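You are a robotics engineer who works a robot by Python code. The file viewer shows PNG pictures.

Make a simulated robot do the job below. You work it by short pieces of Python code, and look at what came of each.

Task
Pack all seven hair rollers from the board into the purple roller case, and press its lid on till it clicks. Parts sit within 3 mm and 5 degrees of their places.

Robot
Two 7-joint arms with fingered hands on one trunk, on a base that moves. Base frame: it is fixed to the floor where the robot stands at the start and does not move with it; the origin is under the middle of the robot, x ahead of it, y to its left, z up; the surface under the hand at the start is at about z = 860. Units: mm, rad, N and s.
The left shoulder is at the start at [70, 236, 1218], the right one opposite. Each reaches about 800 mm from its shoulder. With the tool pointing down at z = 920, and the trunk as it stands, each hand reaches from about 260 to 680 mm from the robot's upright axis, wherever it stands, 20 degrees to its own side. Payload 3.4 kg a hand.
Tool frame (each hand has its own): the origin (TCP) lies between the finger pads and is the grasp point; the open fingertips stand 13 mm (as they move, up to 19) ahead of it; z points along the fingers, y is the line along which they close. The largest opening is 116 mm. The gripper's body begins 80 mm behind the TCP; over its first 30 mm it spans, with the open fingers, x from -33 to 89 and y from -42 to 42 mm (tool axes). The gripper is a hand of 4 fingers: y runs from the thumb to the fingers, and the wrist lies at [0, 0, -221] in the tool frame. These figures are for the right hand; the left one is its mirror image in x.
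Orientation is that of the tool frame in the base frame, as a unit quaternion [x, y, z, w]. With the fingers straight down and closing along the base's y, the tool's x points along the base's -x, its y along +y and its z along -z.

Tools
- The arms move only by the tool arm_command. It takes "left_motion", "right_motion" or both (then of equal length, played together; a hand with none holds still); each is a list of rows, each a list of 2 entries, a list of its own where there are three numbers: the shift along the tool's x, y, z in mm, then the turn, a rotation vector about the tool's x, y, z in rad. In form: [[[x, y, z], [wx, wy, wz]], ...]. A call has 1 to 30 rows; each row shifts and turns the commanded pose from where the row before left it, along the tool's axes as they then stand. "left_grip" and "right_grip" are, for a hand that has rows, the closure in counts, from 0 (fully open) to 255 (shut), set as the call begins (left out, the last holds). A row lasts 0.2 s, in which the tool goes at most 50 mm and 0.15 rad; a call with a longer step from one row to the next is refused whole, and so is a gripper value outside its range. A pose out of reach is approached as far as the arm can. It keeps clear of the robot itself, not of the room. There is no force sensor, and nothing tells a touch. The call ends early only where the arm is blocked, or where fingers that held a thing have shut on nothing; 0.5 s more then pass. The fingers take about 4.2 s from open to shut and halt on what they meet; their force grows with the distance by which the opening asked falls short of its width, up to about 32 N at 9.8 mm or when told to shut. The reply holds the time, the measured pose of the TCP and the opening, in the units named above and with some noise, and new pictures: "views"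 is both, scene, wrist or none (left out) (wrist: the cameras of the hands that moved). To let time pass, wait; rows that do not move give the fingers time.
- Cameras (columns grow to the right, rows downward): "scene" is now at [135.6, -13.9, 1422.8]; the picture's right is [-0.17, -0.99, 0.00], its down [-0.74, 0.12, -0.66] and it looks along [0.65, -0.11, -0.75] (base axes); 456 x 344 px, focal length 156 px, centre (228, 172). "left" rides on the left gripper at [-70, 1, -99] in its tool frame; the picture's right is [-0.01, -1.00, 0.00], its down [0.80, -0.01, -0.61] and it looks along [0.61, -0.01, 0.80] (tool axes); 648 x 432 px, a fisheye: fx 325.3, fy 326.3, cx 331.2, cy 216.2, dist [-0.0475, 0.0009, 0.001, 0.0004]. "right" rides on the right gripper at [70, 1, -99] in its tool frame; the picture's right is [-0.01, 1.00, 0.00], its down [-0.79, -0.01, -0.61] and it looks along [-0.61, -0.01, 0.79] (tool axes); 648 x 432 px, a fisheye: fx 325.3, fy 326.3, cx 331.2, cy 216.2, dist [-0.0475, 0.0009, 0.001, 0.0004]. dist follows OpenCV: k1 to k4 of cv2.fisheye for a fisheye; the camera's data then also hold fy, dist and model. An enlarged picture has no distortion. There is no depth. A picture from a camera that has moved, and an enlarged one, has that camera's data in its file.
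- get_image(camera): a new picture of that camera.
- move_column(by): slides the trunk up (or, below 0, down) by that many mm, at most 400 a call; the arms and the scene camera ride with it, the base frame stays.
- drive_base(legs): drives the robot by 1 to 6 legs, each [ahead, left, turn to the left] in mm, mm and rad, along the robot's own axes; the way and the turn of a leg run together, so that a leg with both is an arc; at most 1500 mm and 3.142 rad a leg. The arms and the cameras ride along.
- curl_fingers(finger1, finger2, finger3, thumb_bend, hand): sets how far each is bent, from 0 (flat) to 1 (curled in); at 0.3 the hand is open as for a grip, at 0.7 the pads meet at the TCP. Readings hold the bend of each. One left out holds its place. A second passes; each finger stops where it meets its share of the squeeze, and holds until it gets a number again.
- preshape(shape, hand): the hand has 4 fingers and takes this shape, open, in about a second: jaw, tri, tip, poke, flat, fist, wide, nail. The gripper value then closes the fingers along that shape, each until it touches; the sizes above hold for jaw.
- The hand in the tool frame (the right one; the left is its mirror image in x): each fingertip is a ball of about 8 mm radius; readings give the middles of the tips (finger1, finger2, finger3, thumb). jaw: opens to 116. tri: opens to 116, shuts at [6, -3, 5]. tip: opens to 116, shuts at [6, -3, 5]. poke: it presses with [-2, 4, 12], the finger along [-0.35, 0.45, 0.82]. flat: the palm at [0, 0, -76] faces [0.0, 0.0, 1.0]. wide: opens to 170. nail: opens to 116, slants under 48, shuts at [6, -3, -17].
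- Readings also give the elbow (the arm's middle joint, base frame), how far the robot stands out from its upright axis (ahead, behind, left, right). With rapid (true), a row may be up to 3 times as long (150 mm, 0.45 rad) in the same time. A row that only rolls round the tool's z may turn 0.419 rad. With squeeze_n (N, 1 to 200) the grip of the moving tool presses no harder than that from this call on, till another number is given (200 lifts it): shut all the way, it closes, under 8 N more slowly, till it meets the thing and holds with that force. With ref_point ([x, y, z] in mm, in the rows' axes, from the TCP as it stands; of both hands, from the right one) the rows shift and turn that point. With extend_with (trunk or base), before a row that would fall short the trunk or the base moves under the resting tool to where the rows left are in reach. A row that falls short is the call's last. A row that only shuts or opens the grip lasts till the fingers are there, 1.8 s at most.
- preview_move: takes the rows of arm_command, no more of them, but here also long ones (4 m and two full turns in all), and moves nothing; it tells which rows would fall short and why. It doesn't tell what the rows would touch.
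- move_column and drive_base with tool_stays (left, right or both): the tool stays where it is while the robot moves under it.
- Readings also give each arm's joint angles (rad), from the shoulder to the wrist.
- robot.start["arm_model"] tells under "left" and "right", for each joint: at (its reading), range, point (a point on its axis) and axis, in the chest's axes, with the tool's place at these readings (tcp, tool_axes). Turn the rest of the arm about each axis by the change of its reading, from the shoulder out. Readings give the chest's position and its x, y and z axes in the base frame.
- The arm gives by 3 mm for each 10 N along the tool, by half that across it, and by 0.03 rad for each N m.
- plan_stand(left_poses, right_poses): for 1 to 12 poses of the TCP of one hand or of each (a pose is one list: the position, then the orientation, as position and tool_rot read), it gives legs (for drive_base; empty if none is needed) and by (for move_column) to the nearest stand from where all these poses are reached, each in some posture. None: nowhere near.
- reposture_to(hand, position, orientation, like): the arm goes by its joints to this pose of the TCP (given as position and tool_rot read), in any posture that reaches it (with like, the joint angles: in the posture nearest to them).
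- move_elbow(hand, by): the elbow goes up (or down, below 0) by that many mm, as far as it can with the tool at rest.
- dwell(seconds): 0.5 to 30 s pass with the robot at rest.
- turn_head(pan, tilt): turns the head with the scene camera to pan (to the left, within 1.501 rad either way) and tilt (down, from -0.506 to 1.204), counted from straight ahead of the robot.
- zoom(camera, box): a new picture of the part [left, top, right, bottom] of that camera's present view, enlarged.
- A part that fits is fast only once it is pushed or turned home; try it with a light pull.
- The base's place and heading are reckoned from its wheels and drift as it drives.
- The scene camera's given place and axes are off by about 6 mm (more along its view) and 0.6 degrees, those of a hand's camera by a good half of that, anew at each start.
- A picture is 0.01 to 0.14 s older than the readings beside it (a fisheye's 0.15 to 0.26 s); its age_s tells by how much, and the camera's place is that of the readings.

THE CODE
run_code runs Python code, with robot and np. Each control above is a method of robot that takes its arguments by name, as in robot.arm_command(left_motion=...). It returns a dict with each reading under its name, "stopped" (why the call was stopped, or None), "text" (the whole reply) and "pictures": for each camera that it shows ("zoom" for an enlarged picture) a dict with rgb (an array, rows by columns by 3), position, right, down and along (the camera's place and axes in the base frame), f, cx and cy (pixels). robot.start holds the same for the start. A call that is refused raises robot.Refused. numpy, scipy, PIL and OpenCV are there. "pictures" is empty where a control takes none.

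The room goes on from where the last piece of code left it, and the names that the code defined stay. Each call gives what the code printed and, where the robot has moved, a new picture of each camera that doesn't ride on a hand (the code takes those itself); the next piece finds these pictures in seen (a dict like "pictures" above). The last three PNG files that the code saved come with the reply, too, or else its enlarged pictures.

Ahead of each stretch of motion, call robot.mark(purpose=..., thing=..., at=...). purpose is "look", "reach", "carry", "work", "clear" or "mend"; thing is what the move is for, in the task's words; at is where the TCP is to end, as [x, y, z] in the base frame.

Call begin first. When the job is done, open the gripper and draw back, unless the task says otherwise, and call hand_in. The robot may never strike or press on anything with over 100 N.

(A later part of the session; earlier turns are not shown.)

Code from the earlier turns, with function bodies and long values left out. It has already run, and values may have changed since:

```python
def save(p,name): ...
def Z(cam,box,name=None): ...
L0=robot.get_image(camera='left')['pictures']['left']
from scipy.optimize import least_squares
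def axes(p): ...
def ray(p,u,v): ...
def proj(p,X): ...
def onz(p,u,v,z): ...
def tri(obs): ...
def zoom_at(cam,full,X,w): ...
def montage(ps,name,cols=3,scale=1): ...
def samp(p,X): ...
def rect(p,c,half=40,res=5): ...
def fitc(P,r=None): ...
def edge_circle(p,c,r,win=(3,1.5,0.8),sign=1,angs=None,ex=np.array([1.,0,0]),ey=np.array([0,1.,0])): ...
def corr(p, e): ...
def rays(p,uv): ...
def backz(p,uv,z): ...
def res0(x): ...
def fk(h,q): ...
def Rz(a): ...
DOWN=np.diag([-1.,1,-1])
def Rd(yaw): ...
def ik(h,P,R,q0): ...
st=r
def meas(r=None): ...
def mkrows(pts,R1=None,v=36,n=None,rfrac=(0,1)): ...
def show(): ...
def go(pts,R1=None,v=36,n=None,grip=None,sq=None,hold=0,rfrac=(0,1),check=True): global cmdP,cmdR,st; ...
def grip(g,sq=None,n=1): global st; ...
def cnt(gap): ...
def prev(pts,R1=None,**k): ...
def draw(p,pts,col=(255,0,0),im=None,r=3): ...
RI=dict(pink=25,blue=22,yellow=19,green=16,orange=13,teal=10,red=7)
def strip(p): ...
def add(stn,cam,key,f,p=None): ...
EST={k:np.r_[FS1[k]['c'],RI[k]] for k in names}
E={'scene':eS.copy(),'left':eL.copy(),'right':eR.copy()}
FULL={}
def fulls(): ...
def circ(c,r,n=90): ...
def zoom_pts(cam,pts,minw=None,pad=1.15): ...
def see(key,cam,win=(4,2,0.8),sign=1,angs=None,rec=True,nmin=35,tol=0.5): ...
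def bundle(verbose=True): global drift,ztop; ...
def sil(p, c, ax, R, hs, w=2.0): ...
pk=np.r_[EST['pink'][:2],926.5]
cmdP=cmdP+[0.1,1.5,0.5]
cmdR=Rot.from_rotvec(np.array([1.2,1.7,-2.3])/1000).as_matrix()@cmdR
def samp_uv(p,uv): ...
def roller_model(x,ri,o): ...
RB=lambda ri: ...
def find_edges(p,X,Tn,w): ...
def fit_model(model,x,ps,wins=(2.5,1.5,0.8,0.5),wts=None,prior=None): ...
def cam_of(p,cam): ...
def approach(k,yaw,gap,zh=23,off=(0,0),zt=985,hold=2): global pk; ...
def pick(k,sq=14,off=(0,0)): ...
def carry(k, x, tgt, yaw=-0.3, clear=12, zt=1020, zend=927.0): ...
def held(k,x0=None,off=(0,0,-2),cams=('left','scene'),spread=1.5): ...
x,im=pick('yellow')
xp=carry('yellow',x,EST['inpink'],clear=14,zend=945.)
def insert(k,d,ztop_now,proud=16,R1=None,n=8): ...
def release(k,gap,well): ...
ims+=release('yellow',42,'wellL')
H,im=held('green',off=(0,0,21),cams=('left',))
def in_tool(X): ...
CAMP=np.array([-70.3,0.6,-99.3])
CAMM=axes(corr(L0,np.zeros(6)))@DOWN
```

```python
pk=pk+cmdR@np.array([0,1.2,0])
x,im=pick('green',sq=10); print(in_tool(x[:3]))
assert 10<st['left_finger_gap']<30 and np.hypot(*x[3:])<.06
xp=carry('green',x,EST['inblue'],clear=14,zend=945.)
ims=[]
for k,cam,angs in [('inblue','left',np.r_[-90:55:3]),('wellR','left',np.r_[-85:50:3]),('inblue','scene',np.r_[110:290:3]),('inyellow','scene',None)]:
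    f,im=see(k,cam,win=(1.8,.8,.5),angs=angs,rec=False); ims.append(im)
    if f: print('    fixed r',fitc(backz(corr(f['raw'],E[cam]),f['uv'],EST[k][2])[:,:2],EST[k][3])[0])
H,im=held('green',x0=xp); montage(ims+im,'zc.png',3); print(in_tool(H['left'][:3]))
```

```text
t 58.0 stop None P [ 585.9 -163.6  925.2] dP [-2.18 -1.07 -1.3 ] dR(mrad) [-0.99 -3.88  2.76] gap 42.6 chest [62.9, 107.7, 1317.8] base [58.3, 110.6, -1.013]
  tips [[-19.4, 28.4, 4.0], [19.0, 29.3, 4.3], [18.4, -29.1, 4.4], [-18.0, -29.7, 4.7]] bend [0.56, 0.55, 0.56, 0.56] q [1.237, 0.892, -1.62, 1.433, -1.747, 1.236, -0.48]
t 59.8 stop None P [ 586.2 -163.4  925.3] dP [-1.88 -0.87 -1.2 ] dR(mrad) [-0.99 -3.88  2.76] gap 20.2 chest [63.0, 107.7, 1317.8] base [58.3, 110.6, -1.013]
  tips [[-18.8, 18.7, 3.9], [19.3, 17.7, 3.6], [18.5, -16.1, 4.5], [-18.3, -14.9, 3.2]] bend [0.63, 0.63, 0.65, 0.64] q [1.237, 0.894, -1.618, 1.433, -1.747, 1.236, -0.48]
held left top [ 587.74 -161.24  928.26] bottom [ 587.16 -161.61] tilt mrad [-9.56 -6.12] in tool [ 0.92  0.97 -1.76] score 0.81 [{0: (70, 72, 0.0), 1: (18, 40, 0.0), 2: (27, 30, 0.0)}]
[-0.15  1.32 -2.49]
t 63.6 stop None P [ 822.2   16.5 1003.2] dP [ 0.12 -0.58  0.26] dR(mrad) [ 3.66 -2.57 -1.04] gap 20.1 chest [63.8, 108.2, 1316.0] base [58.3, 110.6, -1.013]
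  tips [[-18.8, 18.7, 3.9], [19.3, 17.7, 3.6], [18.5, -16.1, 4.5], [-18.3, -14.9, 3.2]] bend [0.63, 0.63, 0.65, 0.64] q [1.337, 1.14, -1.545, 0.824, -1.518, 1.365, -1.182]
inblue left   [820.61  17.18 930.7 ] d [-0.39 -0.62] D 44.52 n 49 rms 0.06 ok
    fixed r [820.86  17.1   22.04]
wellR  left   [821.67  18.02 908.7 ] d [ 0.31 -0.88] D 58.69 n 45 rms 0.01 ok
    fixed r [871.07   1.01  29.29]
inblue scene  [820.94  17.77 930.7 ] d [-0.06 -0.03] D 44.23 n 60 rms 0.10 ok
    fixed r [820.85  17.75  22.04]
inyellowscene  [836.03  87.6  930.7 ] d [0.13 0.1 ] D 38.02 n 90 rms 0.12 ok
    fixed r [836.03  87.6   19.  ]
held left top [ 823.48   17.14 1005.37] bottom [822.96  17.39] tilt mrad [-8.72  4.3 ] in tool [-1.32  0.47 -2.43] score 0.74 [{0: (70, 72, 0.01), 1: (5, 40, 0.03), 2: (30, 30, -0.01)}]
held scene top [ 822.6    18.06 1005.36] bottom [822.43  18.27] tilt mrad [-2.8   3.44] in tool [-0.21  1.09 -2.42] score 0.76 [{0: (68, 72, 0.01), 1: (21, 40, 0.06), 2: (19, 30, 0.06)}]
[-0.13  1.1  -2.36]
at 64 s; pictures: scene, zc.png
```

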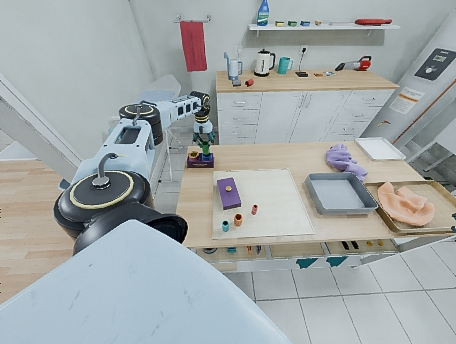

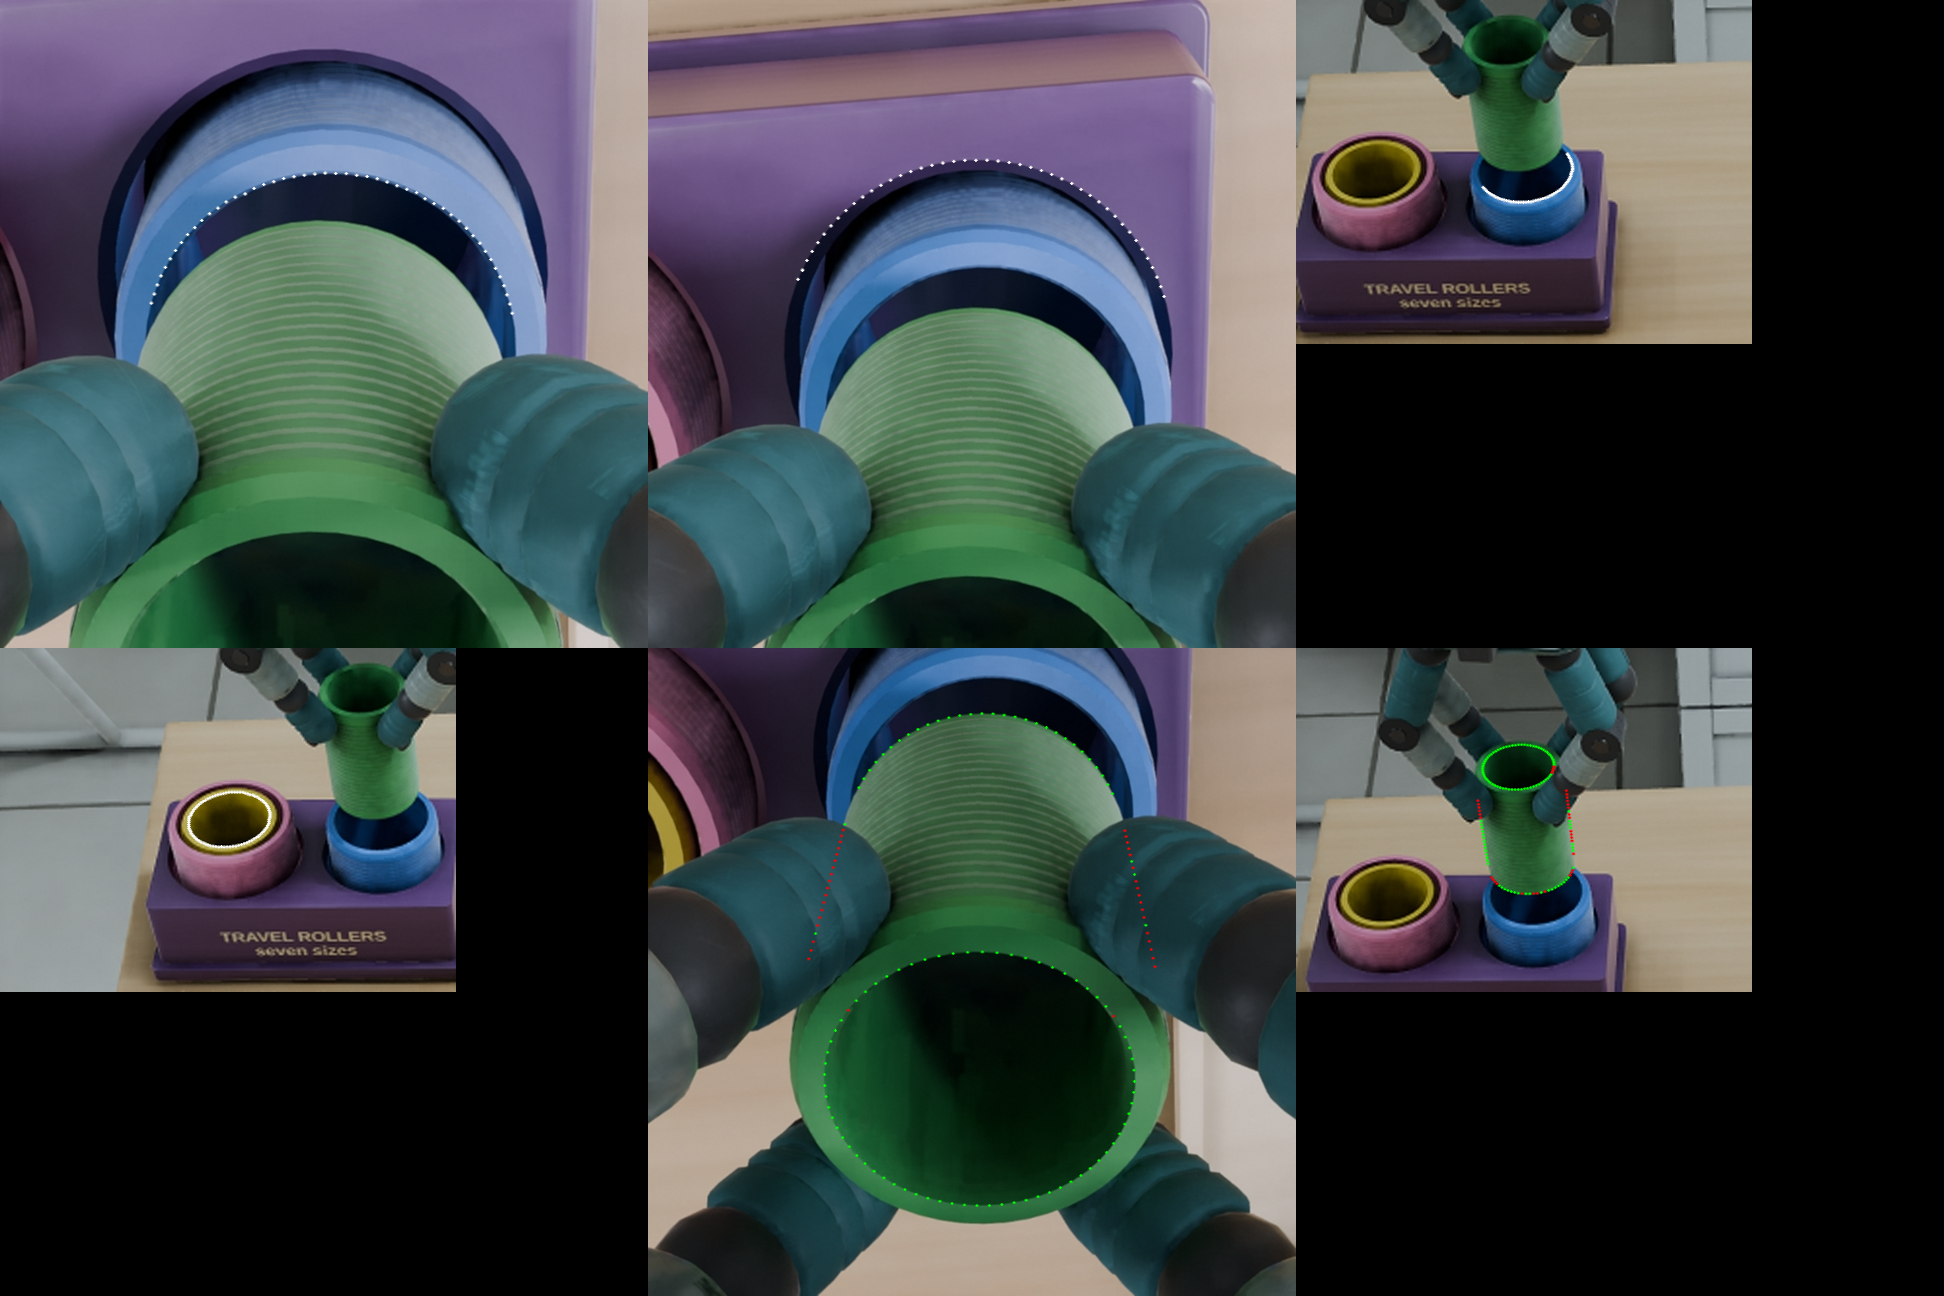

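```python
ims=insert('green',(-1.7,0.0),1005.2)
H,im=held('green',cams=('left',),off=(-.6,.8,-2.4)); print(in_tool(H['left'][:3]))
assert abs(H['left'][2]-946.7)<3
ims+=release('green',36,'wellR'); montage(ims,'zc.png',2)
```

```text
t 65.6 stop None P [819.8  18.1 944.9] dP [-0.58  1.02  0.46] dR(mrad) [ 1.98 -0.3  -1.04] gap 20.1 chest [63.8, 108.0, 1316.0] base [58.3, 110.6, -1.013]
  tips [[-18.8, 18.7, 3.9], [19.3, 17.7, 3.6], [18.5, -16.1, 4.5], [-18.3, -14.9, 3.2]] bend [0.63, 0.63, 0.65, 0.64] q [1.206, 1.049, -1.539, 0.691, -1.466, 1.248, -1.236]
held left top [820.59  17.55 946.83] bottom [820.26  17.29] tilt mrad [-5.52 -4.39] in tool [-0.07  0.52 -2.39] score 0.76 [{0: (71, 72, 0.0), 1: (12, 40, -0.03), 2: (25, 30, 0.0)}]
[-0.25  1.11 -2.56]
t 66.7 stop None P [819.8  18.2 944.8] dP [-0.58  1.12  0.36] dR(mrad) [ 3.66 -2.57 -1.04] gap 37.8 chest [63.7, 108.1, 1316.0] base [58.3, 110.6, -1.013]
  tips [[-19.3, 27.1, 4.2], [19.0, 27.2, 4.5], [18.3, -25.8, 4.1], [-18.0, -26.3, 4.0]] bend [0.57, 0.57, 0.58, 0.57] q [1.206, 1.049, -1.539, 0.693, -1.466, 1.246, -1.234]
ingreenleft   [821.04  17.08 930.7 ] d [-0.33 -1.82] D 31.79 n 89 rms 0.10 ok
ingreenscene  [820.49  16.5  930.7 ] d [-0.88 -2.4 ] D 32.11 n 89 rms 0.12 ok
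at 67 s; pictures: scene, zc.png
```

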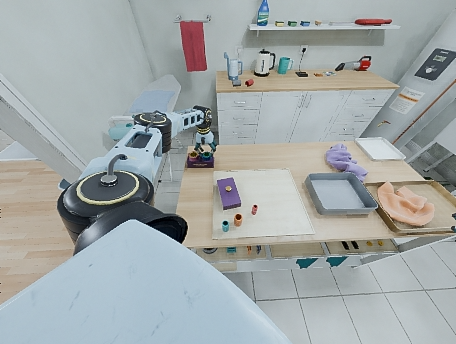

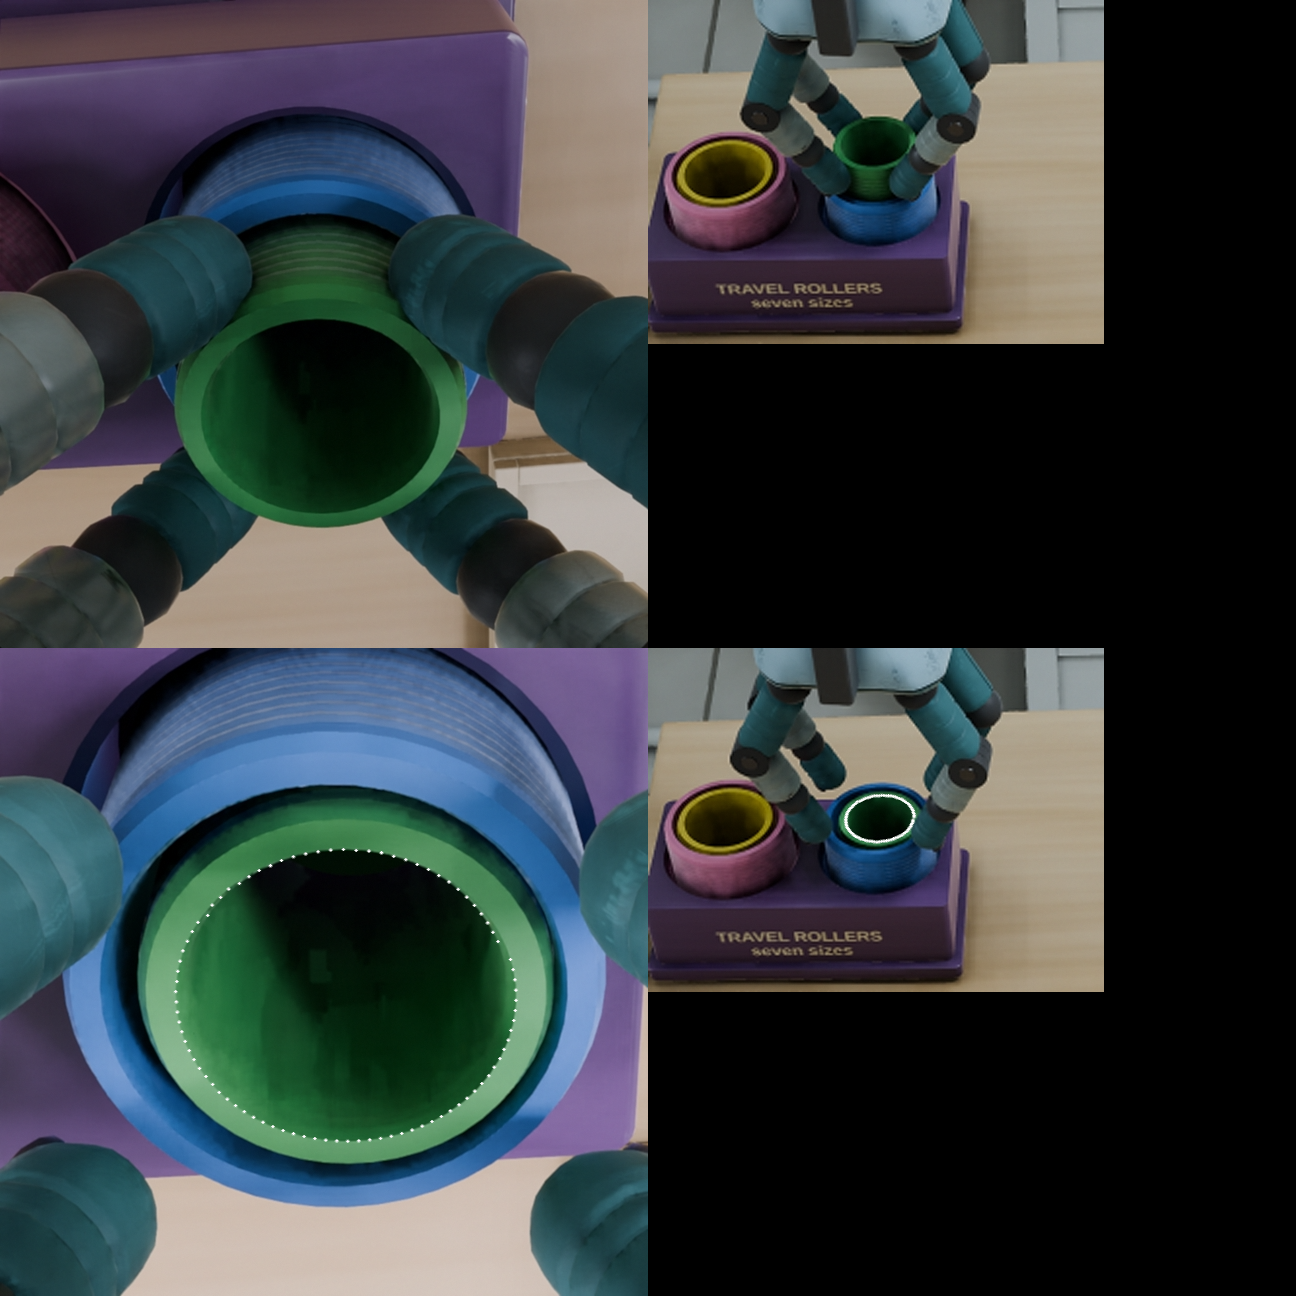

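```python
EST['ingreen'][:2]=[820.5,16.6]
for k in ('orange','teal','red'): see(k,'scene',win=(1.8,.8),rec=False)
prev([[*cmdP[:2],985],[*EST['orange'][:2],985],[*EST['orange'][:2],926]],Rd(0.15))
fs=approach('orange',0.15,31,zt=980)
H,im=held('orange',off=(0,0,21),cams=('left',)); print(in_tool(H['left'][:3]))
```

```text
orange scene  [429.07 -55.52 928.64] d [0.08 0.06] D 26.03 n 90 rms 0.09 ok
teal   scene  [415.8    0.48 928.64] d [ 0.23 -0.08] D 20.04 n 90 rms 0.09 ok
red    scene  [ 458.45 -137.39  928.64] d [ 0.18 -0.09] D 14.14 n 90 rms 0.09 ok
every row is in reach
left fingertips at the last pose, as now bent (base frame): [[443.0, -27.0, 921.0], [405.0, -33.0, 921.0], [413.0, -85.0, 921.0], [450.0, -80.0, 921.0]]
t 70.7 stop None P [427.7 -57.7 949.3] dP [-1.28 -2.13 -0.2 ] dR(mrad) [-1.7  -4.14 -1.83] gap 31.0 chest [63.2, 108.4, 1317.7] base [58.3, 110.6, -1.013]
  tips [[-18.5, 24.3, 5.1], [18.7, 23.4, 3.9], [19.4, -23.1, 4.6], [-18.2, -23.6, 5.6]] bend [0.59, 0.6, 0.6, 0.59] q [1.152, 1.164, -1.663, 2.248, -2.019, 1.312, 0.742]
orange left   [429.03 -56.28 928.64] d [ 0.05 -0.71] D 25.92 n 90 rms 0.09 ok
orange scene  [429.06 -55.6  928.64] d [ 0.08 -0.02] D 26.02 n 68 rms 0.12 ok
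held left top [428.81 -56.31 928.24] bottom [428.46 -56.45] tilt mrad [-5.76 -2.28] in tool [ 0.29 -0.7  21.26] score 0.98 [{0: (69, 72, 0.01), 1: (40, 40, 0.01), 2: (30, 30, -0.01)}]
[-0.24  2.43 20.55]
at 71 s; pictures: scene, zc.png
```

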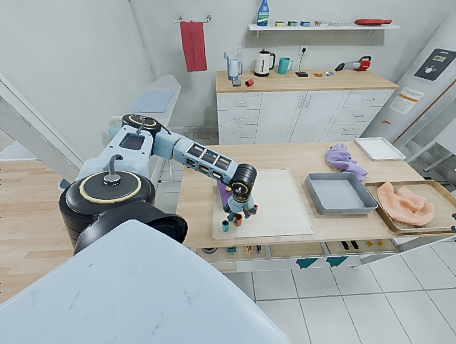

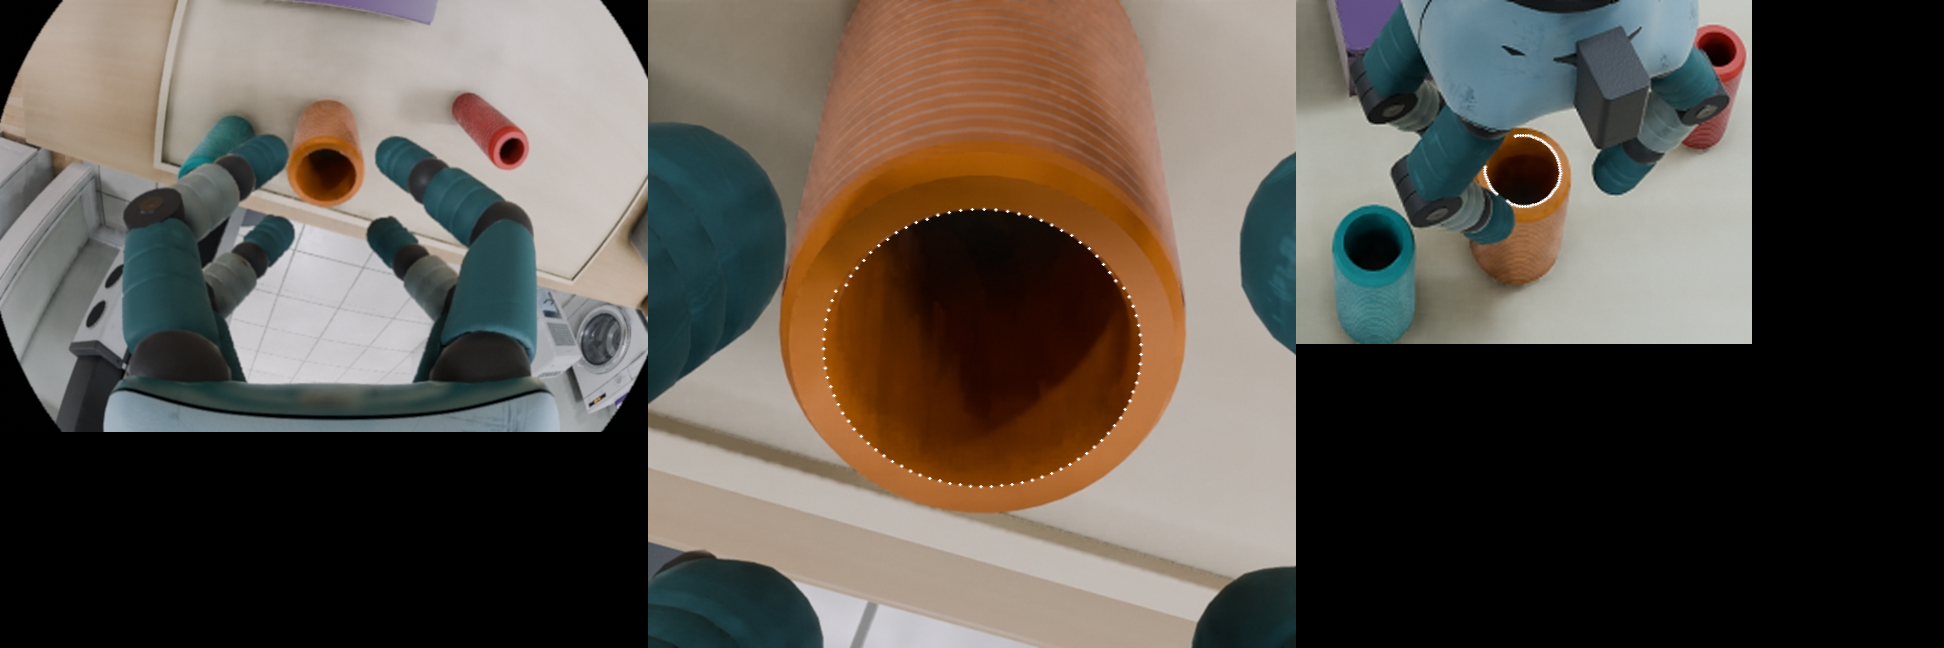

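```python
pk=pk+cmdR@np.array([0,1.8,0])
x,im=pick('orange',sq=8); print(in_tool(x[:3])); montage([FULL['left']]+im,'l.png',2)
assert 5<st['left_finger_gap']<22 and np.hypot(*x[3:])<.08
xp=carry('orange',x,EST['inyellow'],clear=14,zend=945.)
def mouth(items):
    ims=[]
    for k,cam,angs in items:
        f,im=see(k,cam,win=(1.6,.8,.5),angs=angs,rec=False); ims.append(im)
        if f:
            Pz=backz(corr(f['raw'],E[cam]),f['uv'],EST[k][2])[:,:2]
            print('    fixed r',least_squares(lambda q:np.linalg.norm(Pz-q,axis=1)-EST[k][3],f['c'][:2],loss='cauchy',f_scale=.15).x)
    return ims
ims=mouth([('inyellow','left',np.r_[-75:40:3]),('ingreen','left',None),('inyellow','scene',np.r_[110:280:3]),('ingreen','scene',None)])
H,im=held('orange',x0=xp); montage(ims+im,'zc.png',3); print(in_tool(H['left'][:3]))
```

```text
t 72.0 stop None P [428.6 -54.7 927.7] dP [-0.12 -0.91  1.2 ] dR(mrad) [-1.7  -4.14 -1.83] gap 31.0 chest [63.1, 108.4, 1317.7] base [58.3, 110.6, -1.013]
  tips [[-18.5, 24.3, 5.1], [18.7, 23.4, 3.9], [19.4, -23.1, 4.6], [-18.2, -23.6, 5.6]] bend [0.59, 0.6, 0.6, 0.59] q [1.108, 1.145, -1.688, 2.208, -2.072, 1.265, 0.744]
t 73.5 stop None P [428.6 -54.3 927.2] dP [-0.12 -0.51  0.7 ] dR(mrad) [-1.7  -4.14 -1.83] gap 12.8 chest [63.1, 108.4, 1317.7] base [58.3, 110.6, -1.013]
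  tips [[-18.9, 11.6, 4.1], [19.2, 12.1, 2.9], [18.6, -12.5, 4.3], [-19.1, -11.3, 2.9]] bend [0.67, 0.68, 0.68, 0.66] q [1.107, 1.145, -1.689, 2.208, -2.073, 1.265, 0.744]
held left top [429.31 -54.42 929.98] bottom [428.98 -54.67] tilt mrad [-5.46 -4.14] in tool [-0.49 -0.71 -3.48] score 0.74 [{0: (70, 72, 0.0), 1: (5, 40, 0.15), 2: (30, 30, 0.0)}]
[-0.17  0.18 -3.82]
t 78.9 stop None P [ 835.3   86.6 1002.1] dP [-0.74 -1.81  0.88] dR(mrad) [ 3.66 -2.58  2.91] gap 11.2 chest [63.5, 109.1, 1319.8] base [58.3, 110.6, -1.013]
  tips [[-18.9, 11.6, 4.1], [19.2, 12.0, 3.9], [18.6, -12.5, 4.3], [-18.8, -11.1, 4.5]] bend [0.68, 0.68, 0.68, 0.67] q [1.26, 1.278, -1.489, 0.85, -1.497, 1.347, -1.293]
inyellowleft   [835.31  87.8  930.7 ] d [-0.59  0.3 ] D 38.72 n 39 rms 0.09 ok
    fixed r [835.67  87.65]
ingreenleft   [820.1   16.79 930.7 ] d [-0.4   0.19] D 32.08 n 89 rms 0.09 ok
    fixed r [820.09  16.77]
inyellowscene  [835.64  87.89 930.7 ] d [-0.26  0.39] D 37.99 n 57 rms 0.11 ok
    fixed r [835.65  87.89]
ingreenscene  [820.37  16.53 930.7 ] d [-0.13 -0.07] D 32.02 n 89 rms 0.13 ok
    fixed r [820.37  16.53]
held left top [ 836.13   86.16 1005.1 ] bottom [835.39  86.7 ] tilt mrad [-12.27   9.11] in tool [-0.74 -2.13 -3.88] score 0.74 [{0: (71, 72, -0.0), 1: (4, 40, -0.07), 2: (30, 30, -0.0)}]
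held scene top [ 836.31   86.01 1005.1 ] bottom [836.06  86.41] tilt mrad [-4.17  6.59] in tool [-0.96 -2.21 -3.88] score 0.65 [{0: (52, 72, -0.02), 1: (17, 40, -0.02), 2: (24, 30, -0.02)}]
[-0.43 -0.14 -3.65]
at 79 s; pictures: scene, l.png, zc.png
```

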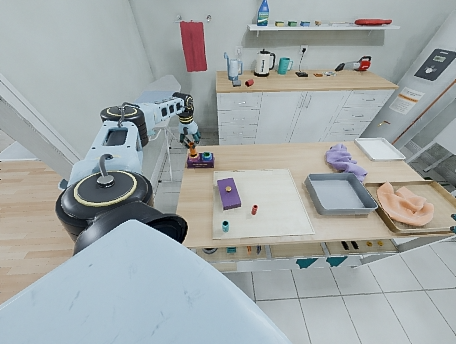

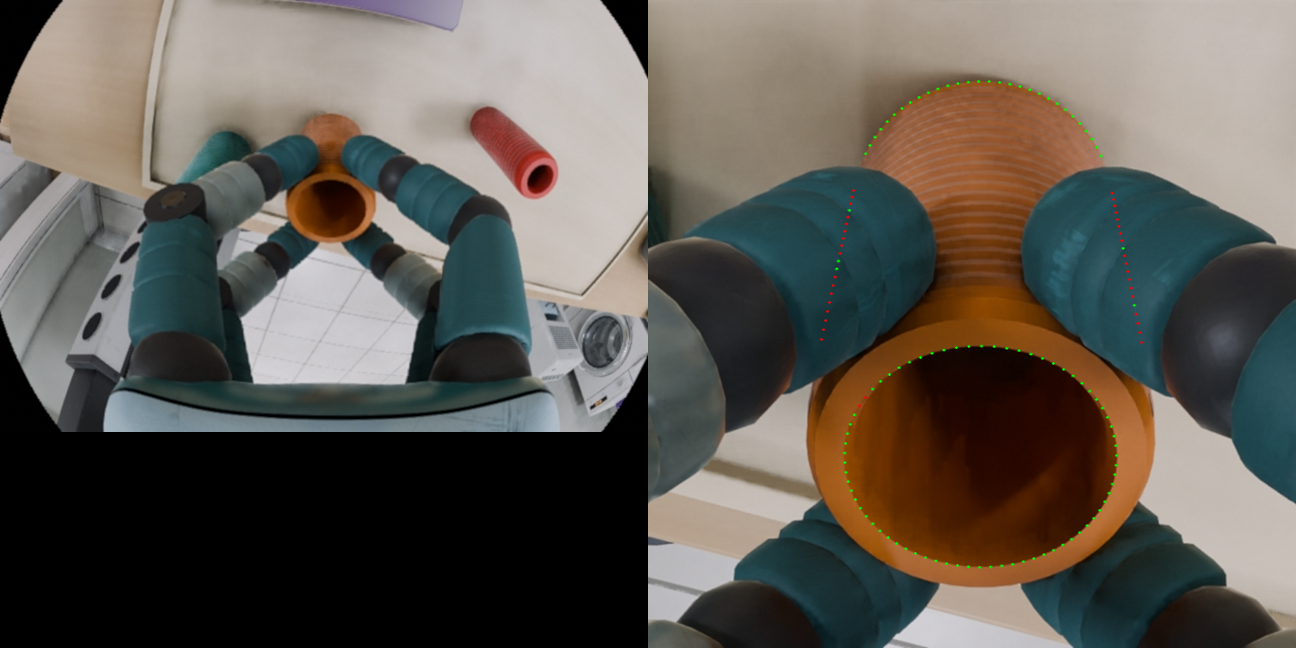

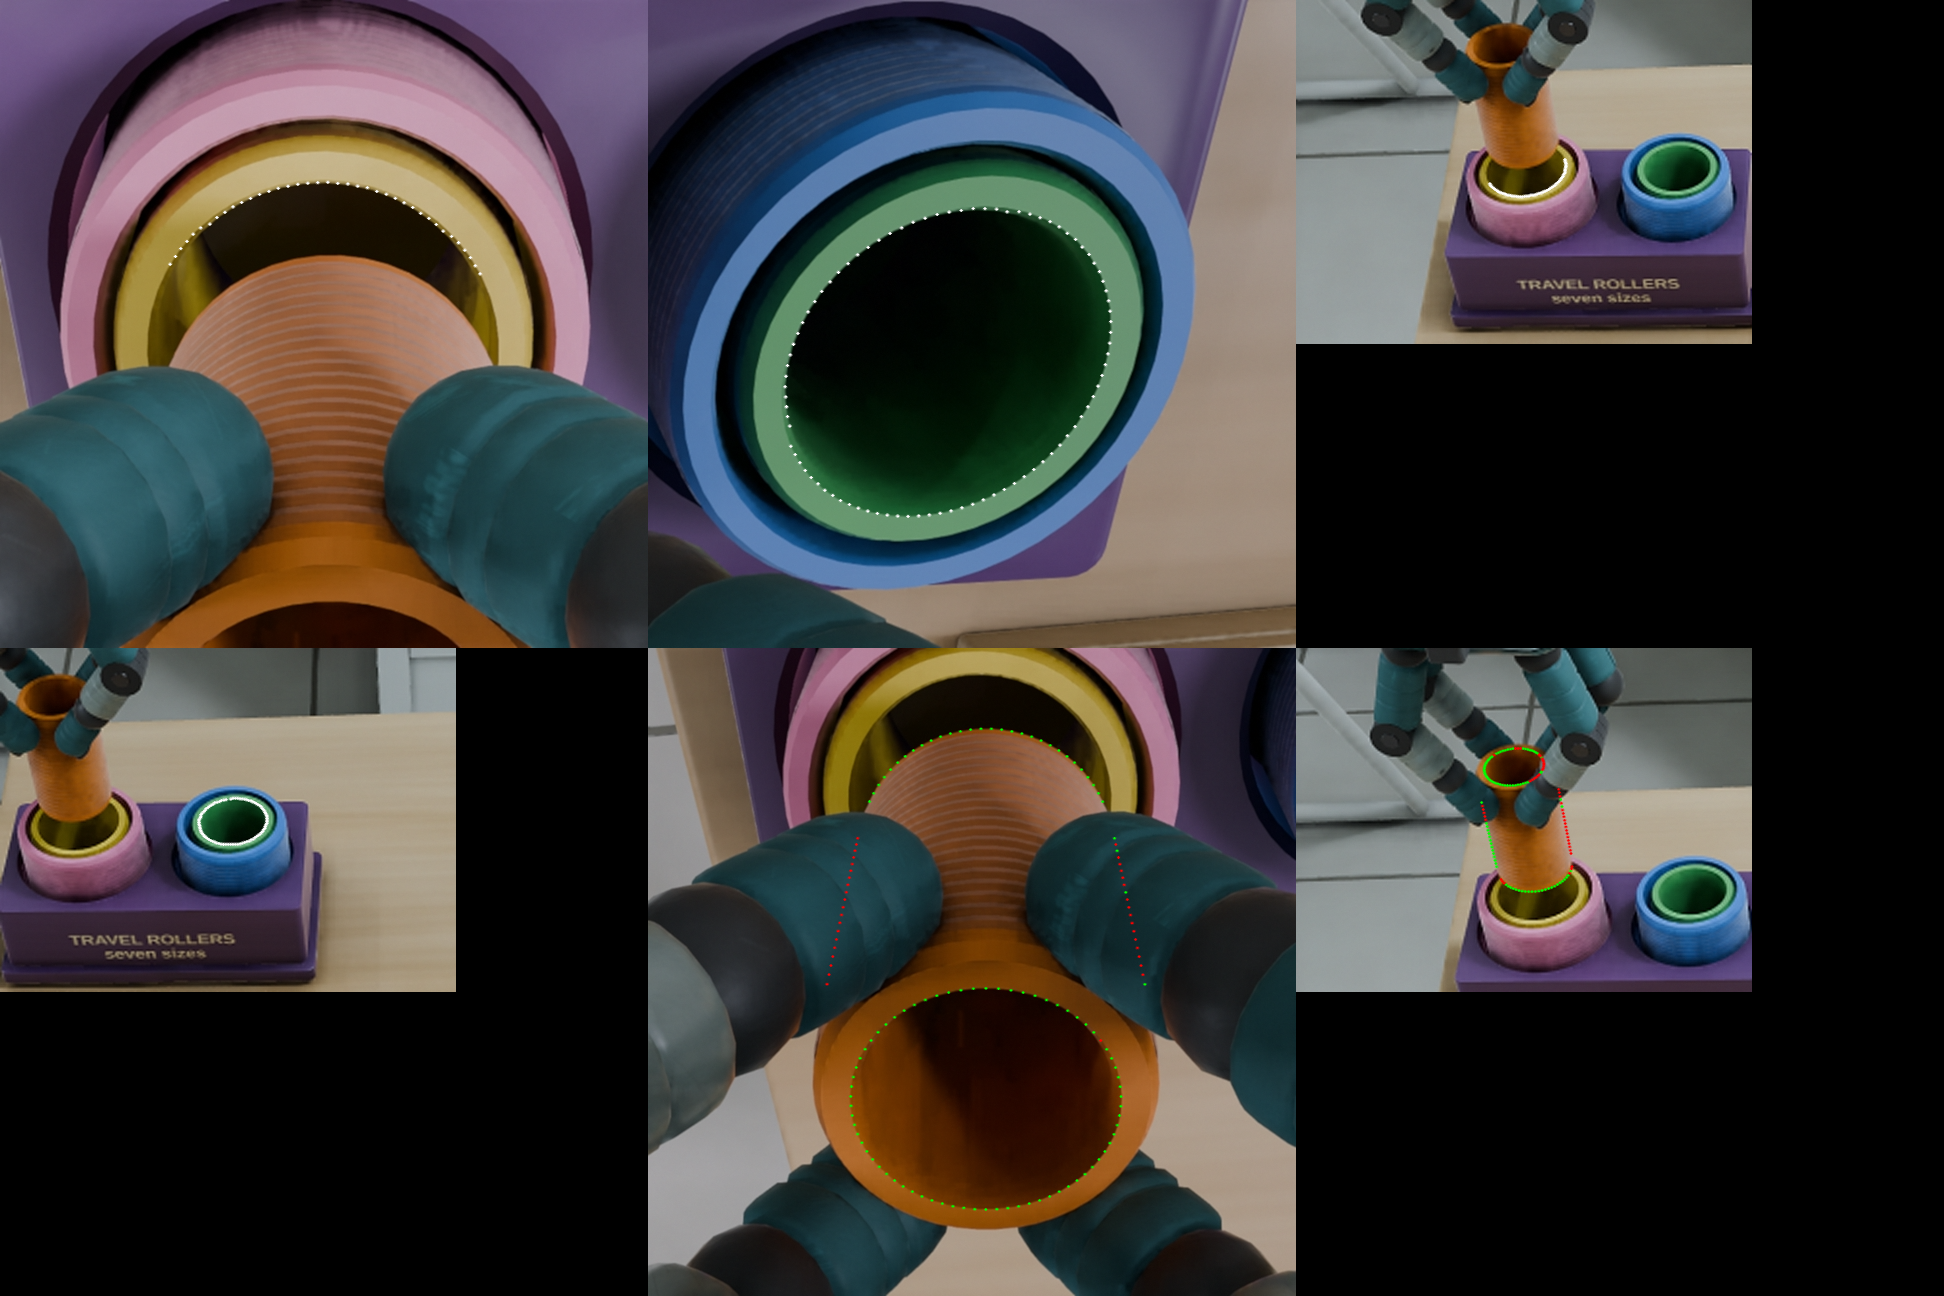

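```python
ims=insert('orange',(0.2,1.3),1005.0,proud=17.5)
H,im=held('orange',cams=('left',),off=(-.6,-1.5,-3.8)); print(in_tool(H['left'][:3]))
assert abs(H['left'][2]-948.2)<3
ims+=release('orange',28,'wellL'); montage(ims,'zc.png',2)
```

```text
t 81.2 stop None P [835.2  87.9 945. ] dP [-1.04 -1.81  0.58] dR(mrad) [ 3.66 -2.58  2.91] gap 11.0 chest [63.5, 109.1, 1319.8] base [58.3, 110.6, -1.013]
  tips [[-18.9, 11.6, 4.1], [19.2, 12.0, 3.9], [18.8, -10.6, 4.2], [-18.8, -11.1, 4.5]] bend [0.67, 0.68, 0.68, 0.67] q [1.129, 1.178, -1.492, 0.7, -1.424, 1.227, -1.361]
held left top [836.88  88.8  947.44] bottom [835.78  88.26] tilt mrad [-18.34  -9.05] in tool [-0.87 -0.67 -3.02] score 0.68 [{0: (71, 72, -0.01), 1: (10, 40, -0.04), 2: (15, 30, -0.07)}]
[-0.35  0.12 -3.54]
t 82.4 stop None P [835.3  87.9 945.1] dP [-0.94 -1.81  0.68] dR(mrad) [ 3.66 -2.58  2.91] gap 31.3 chest [63.4, 109.0, 1319.8] base [58.3, 110.6, -1.013]
  tips [[-18.6, 21.3, 3.9], [18.5, 23.3, 4.1], [19.2, -22.7, 3.9], [-19.1, -23.4, 4.2]] bend [0.6, 0.6, 0.6, 0.59] q [1.129, 1.178, -1.492, 0.7, -1.424, 1.227, -1.361]
inorangeleft   [836.73  86.34 930.7 ] d [ 0.28 -1.63] D 25.77 n 90 rms 0.08 ok
inorangescene  [834.78  85.79 930.7 ] d [-1.67 -2.18] D 26.12 n 65 rms 0.15 ok
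at 82 s; pictures: scene, zc.png
```

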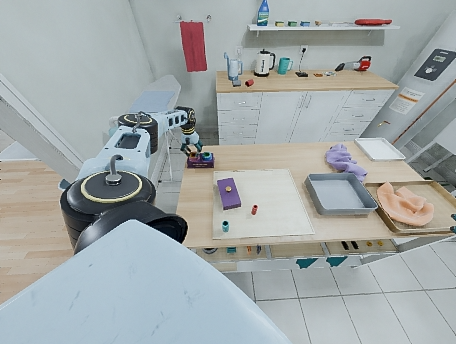

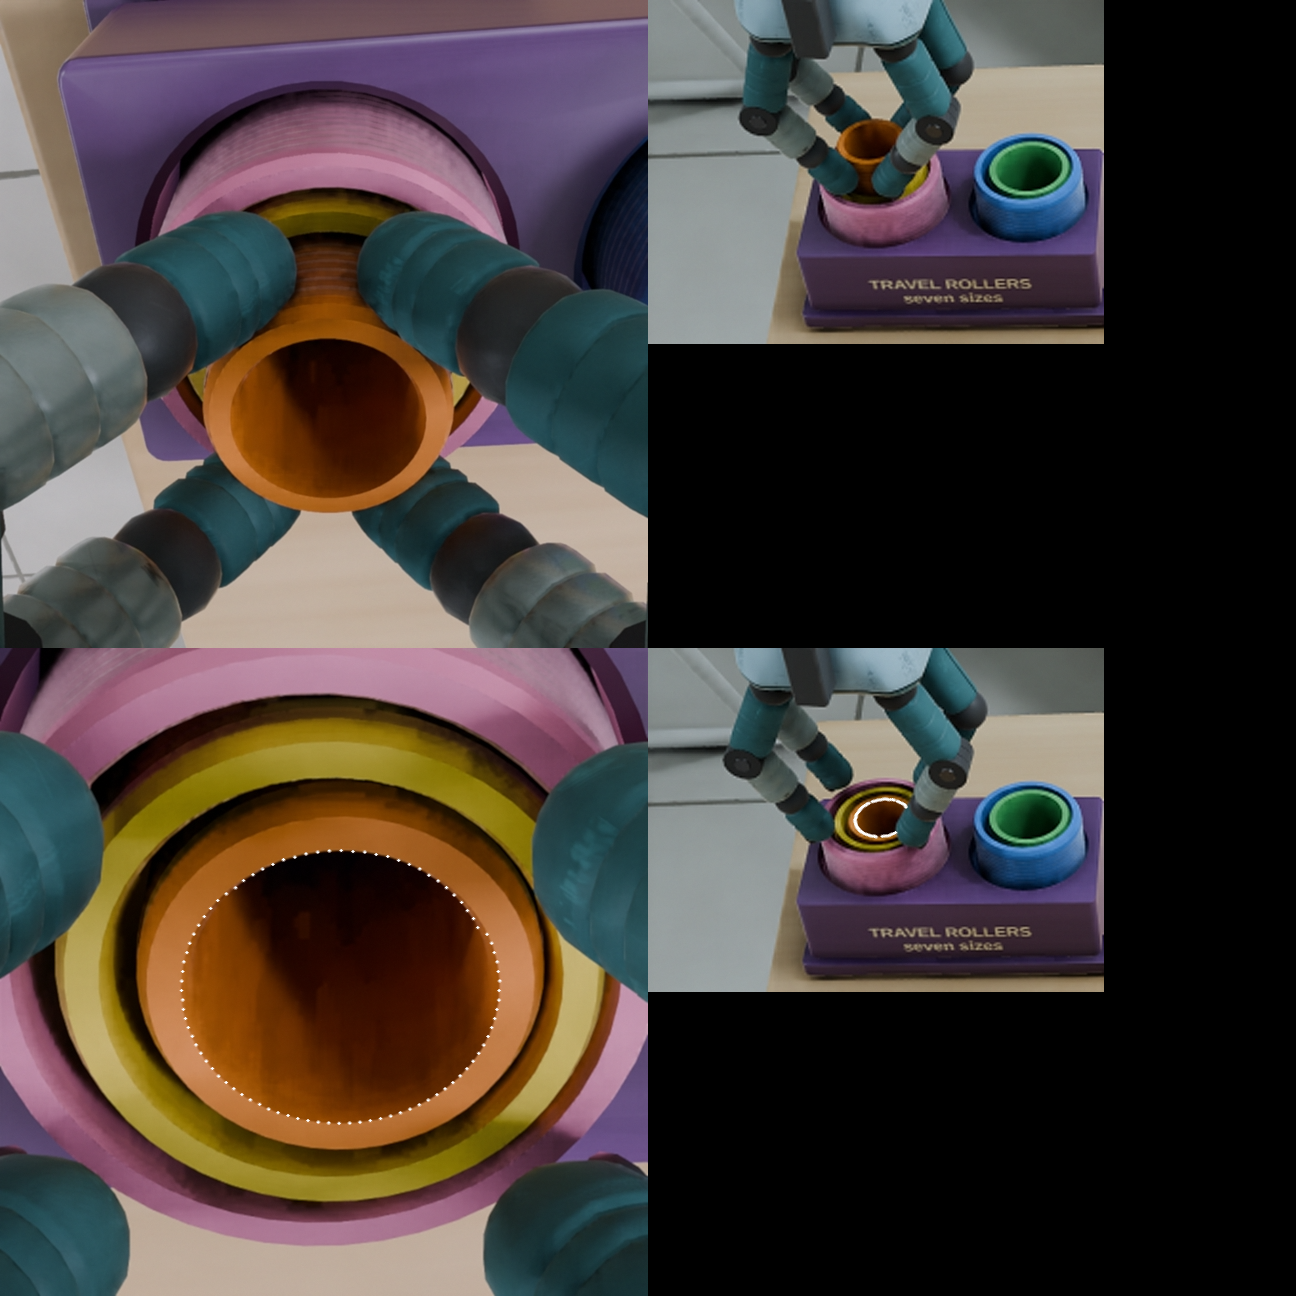

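```python
EST['inorange'][:2]=[835.0,85.8]
go([cmdP+[0,0,22],cmdP+[-25,-5,32]],n=3)
robot.mark(purpose='reach',thing='teal hair roller',at=[*EST['teal'][:2].tolist(),926.5])
st=robot.preshape(shape='tri',hand='left'); show(); print(st['text'])
fulls(); save(FULL['left'],'l.png')
for k in ('wellL','inpink','inyellow','inorange','wellR','inblue','ingreen'):
    for cam in ('left','scene'):
        see(k,cam,win=(1.4,.8,.5),rec=False,angs=(np.r_[-75:45:3] if cam=='left' else np.r_[130:250:3]) if k[0]=='w' else None)
```

```text
t 83.7 stop None P [810.1  82.7 977. ] dP [-1.14 -2.01  0.58] dR(mrad) [ 3.36 -4.55  2.91] gap 30.7 chest [63.5, 109.0, 1319.8] base [58.3, 110.6, -1.013]
  tips [[-18.6, 21.3, 3.9], [18.5, 23.3, 4.1], [18.7, -22.0, 4.6], [-18.4, -21.7, 3.9]] bend [0.6, 0.6, 0.6, 0.59] q [1.182, 1.347, -1.491, 1.031, -1.492, 1.267, -1.183]
t 84.6 stop None P [809.3  83.  977.4] dP [-1.94 -1.71  0.98] dR(mrad) [ 3.66 -2.58  2.91] gap 114.7 chest [63.4, 109.2, 1319.8] base [58.3, 110.6, -1.013]
  tips [[-18.7, 64.4, 5.2], [19.1, 63.9, 5.9], [19.5, -64.8, 5.2], [-18.8, -65.6, 4.7]] bend [0.31, 0.31, 0.31, 0.31] q [1.18, 1.349, -1.491, 1.033, -1.492, 1.267, -1.183]
clock: 84.6
left_position: [809.3, 83.0, 977.4]
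left_tool_rot: [0.148, 0.989, 0.002, 0.001]
left_finger_gap: 114.7
left_shape: tri
left_bend: [0.31, 0.31, 0.31, 0.31]
left_fingertips: [[-18.7, 64.4, 5.2], [19.1, 63.9, 5.9], [19.5, -64.8, 5.2], [-18.8, -65.6, 4.7]]
left_joint angles: [1.18, 1.349, -1.491, 1.033, -1.492, 1.267, -1.183]
left_elbow: [562.6, 245.5, 1290.9]
right_position: [134.2, -462.1, 1221.6]
right_tool_rot: [0.485, 0.875, 0.001, -0.001]
right_finger_gap: 116.1
right_shape: jaw
right_bend: [0.3, 0.3, 0.3, 0.3]
right_fingertips: [[19.7, 66.1, 5.0], [-19.3, 66.1, 4.8], [-18.9, -65.6, 4.5], [19.4, -66.6, 5.1]]
right_joint angles: [1.504, 0.724, -1.08, 1.461, -1.677, 2.007, 2.271]
right_elbow: [-121.4, -344.4, 1320.8]
trunk travel left (down, up): [-824.0, 116.0]
robot x, y, heading: [58.3, 110.6, -1.013]
stands out: [576.0, 263.0, 694.0, 472.0]
chest position: [63.4, 109.2, 1319.8]
chest axes: [[0.5298, -0.8481, -0.0027], [0.8481, 0.5298, -0.0011], [0.0023, -0.0017, 1.0]]
head pan, tilt: [0.799, 0.867]
wellL  left   [836.58  88.19 908.7 ] d [0.13 0.22] D 64.56 n 40 rms 0.03 ok
wellL  scene  [835.52  88.18 908.7 ] d [-0.94  0.21] D 63.20 n 39 rms 0.19 BAD
inpink left   [835.85  87.59 930.75] d [-0.26 -0.23] D 49.59 n 86 rms 0.16 ok
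inpink scene  [835.85  87.59 930.75] d [-0.26 -0.23] D 49.96 n 90 rms 0.12 ok
inyellowleft   [835.03  86.51 930.7 ] d [-0.87 -0.99] D 37.86 n 85 rms 0.12 ok
inyellowscene  [834.95  86.57 930.7 ] d [-0.95 -0.93] D 38.05 n 90 rms 0.11 ok
inorangeleft   [834.73  85.73 930.7 ] d [-0.27 -0.07] D 26.05 n 89 rms 0.11 ok
inorangescene  [834.67  85.77 930.7 ] d [-0.33 -0.03] D 26.06 n 88 rms 0.13 ok
wellR  left   [821.34  19.1  908.7 ] d [-0.02  0.2 ] D 58.79 n 35 rms 0.03 ok
wellR  scene  [821.9   18.66 908.7 ] d [ 0.53 -0.24] D 59.24 n 34 rms 0.14 BAD
inblue left   [820.57  17.89 930.7 ] d [-0.43  0.09] D 43.87 n 86 rms 0.09 ok
inblue scene  [820.45  17.9  930.7 ] d [-0.55  0.1 ] D 43.98 n 79 rms 0.14 ok
ingreenleft   [820.21  16.84 930.7 ] d [-0.29  0.24] D 32.02 n 88 rms 0.09 ok
ingreenscene  [820.43  16.66 930.7 ] d [-0.07  0.06] D 32.20 n 65 rms 0.15 ok
at 85 s; pictures: scene, l.png
```

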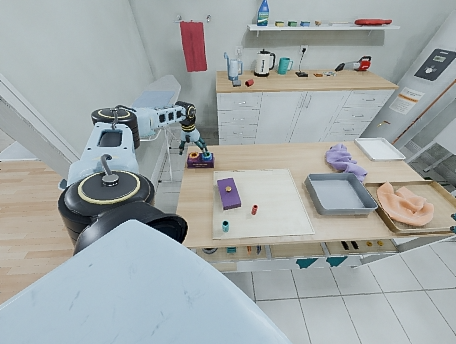

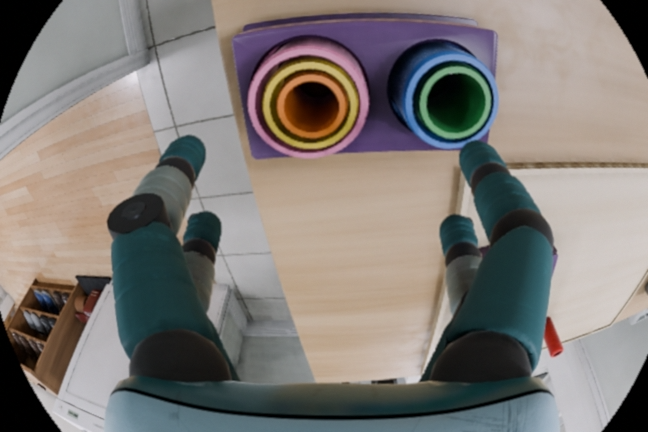

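```python
def box_model(x,o,z,edges=(0,1,2,3),m=8):
    # x: cx,cy,yaw(long axis),half long,half short
    u=np.array([np.cos(x[2]),np.sin(x[2]),0]); v=np.array([-u[1],u[0],0]); c=np.r_[x[:2],z]; X=[];N=[];G=[]
    for g in edges:
        for t in np.linspace(-1,1,40 if g<2 else 22):
            if g<2: X.append(c+v*x[4]*(1,-1)[g]+u*t*(x[3]-m)); N.append(u)
            else: X.append(c+u*x[3]*(1,-1)[g-2]+v*t*(x[4]-m)); N.append(v)
            G.append(g)
    return np.array(X),np.array(N),np.array(G)
cc=(EST['wellL'][:3]+EST['wellR'][:3])/2
pcase=corr(zoom_pts('left',np.r_[circ(EST['wellL'],50),circ(EST['wellR'],50)],pad=1.0),E['left'])
print(pcase['rgb'].shape)
yw=np.arctan2(*(EST['wellL']-EST['wellR'])[[1,0]])
xc,im,rep=fit_model(lambda x,o:box_model(x,o,908.0),[*cc[:2],yw,71,37],[pcase],wins=(2.5,1.5,1,.7)); print(cc,yw,xc[:2],xc[2],xc[3:],rep)
montage(im,'l.png',1,2)
EST['inorange'][:2]=[834.7,85.7]; EST['ingreen'][:2]=[820.35,16.65]; EST['inyellow'][:2]=[835,86.5]
tp=np.r_[EST['teal'][:2],926.5]-Rd(0)@np.array([-19,0,0])
prev([[*tp[:2]+[60,0],975],tp+[0,0,30],tp],Rd(0))
tp=np.r_[EST['teal'][:2],926.5]-Rd(-0.3)@np.array([-19,0,0])
prev([[*tp[:2]+[60,0],975],tp+[0,0,30]],Rd(-0.3));
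```

```text
(648, 648, 3)
[828.91  53.44 908.7 ] 1.3557338856717807 [829.32  54.79] 1.3550270172871732 [71.44 37.73] [{0: (32, 40, -0.0), 1: (40, 40, -0.0), 2: (20, 22, 0.03), 3: (16, 22, -0.0)}]
every row is in reach
left fingertips at the last pose, as now bent (base frame): [[414.0, 65.0, 921.0], [376.0, 64.0, 920.0], [376.0, -65.0, 921.0], [413.0, -65.0, 921.0]]
every row is in reach
left fingertips at the last pose, as now bent (base frame): [[433.0, 62.0, 951.0], [397.0, 72.0, 950.0], [359.0, -51.0, 951.0], [394.0, -62.0, 951.0]]
at 85 s; pictures: scene, l.png
```

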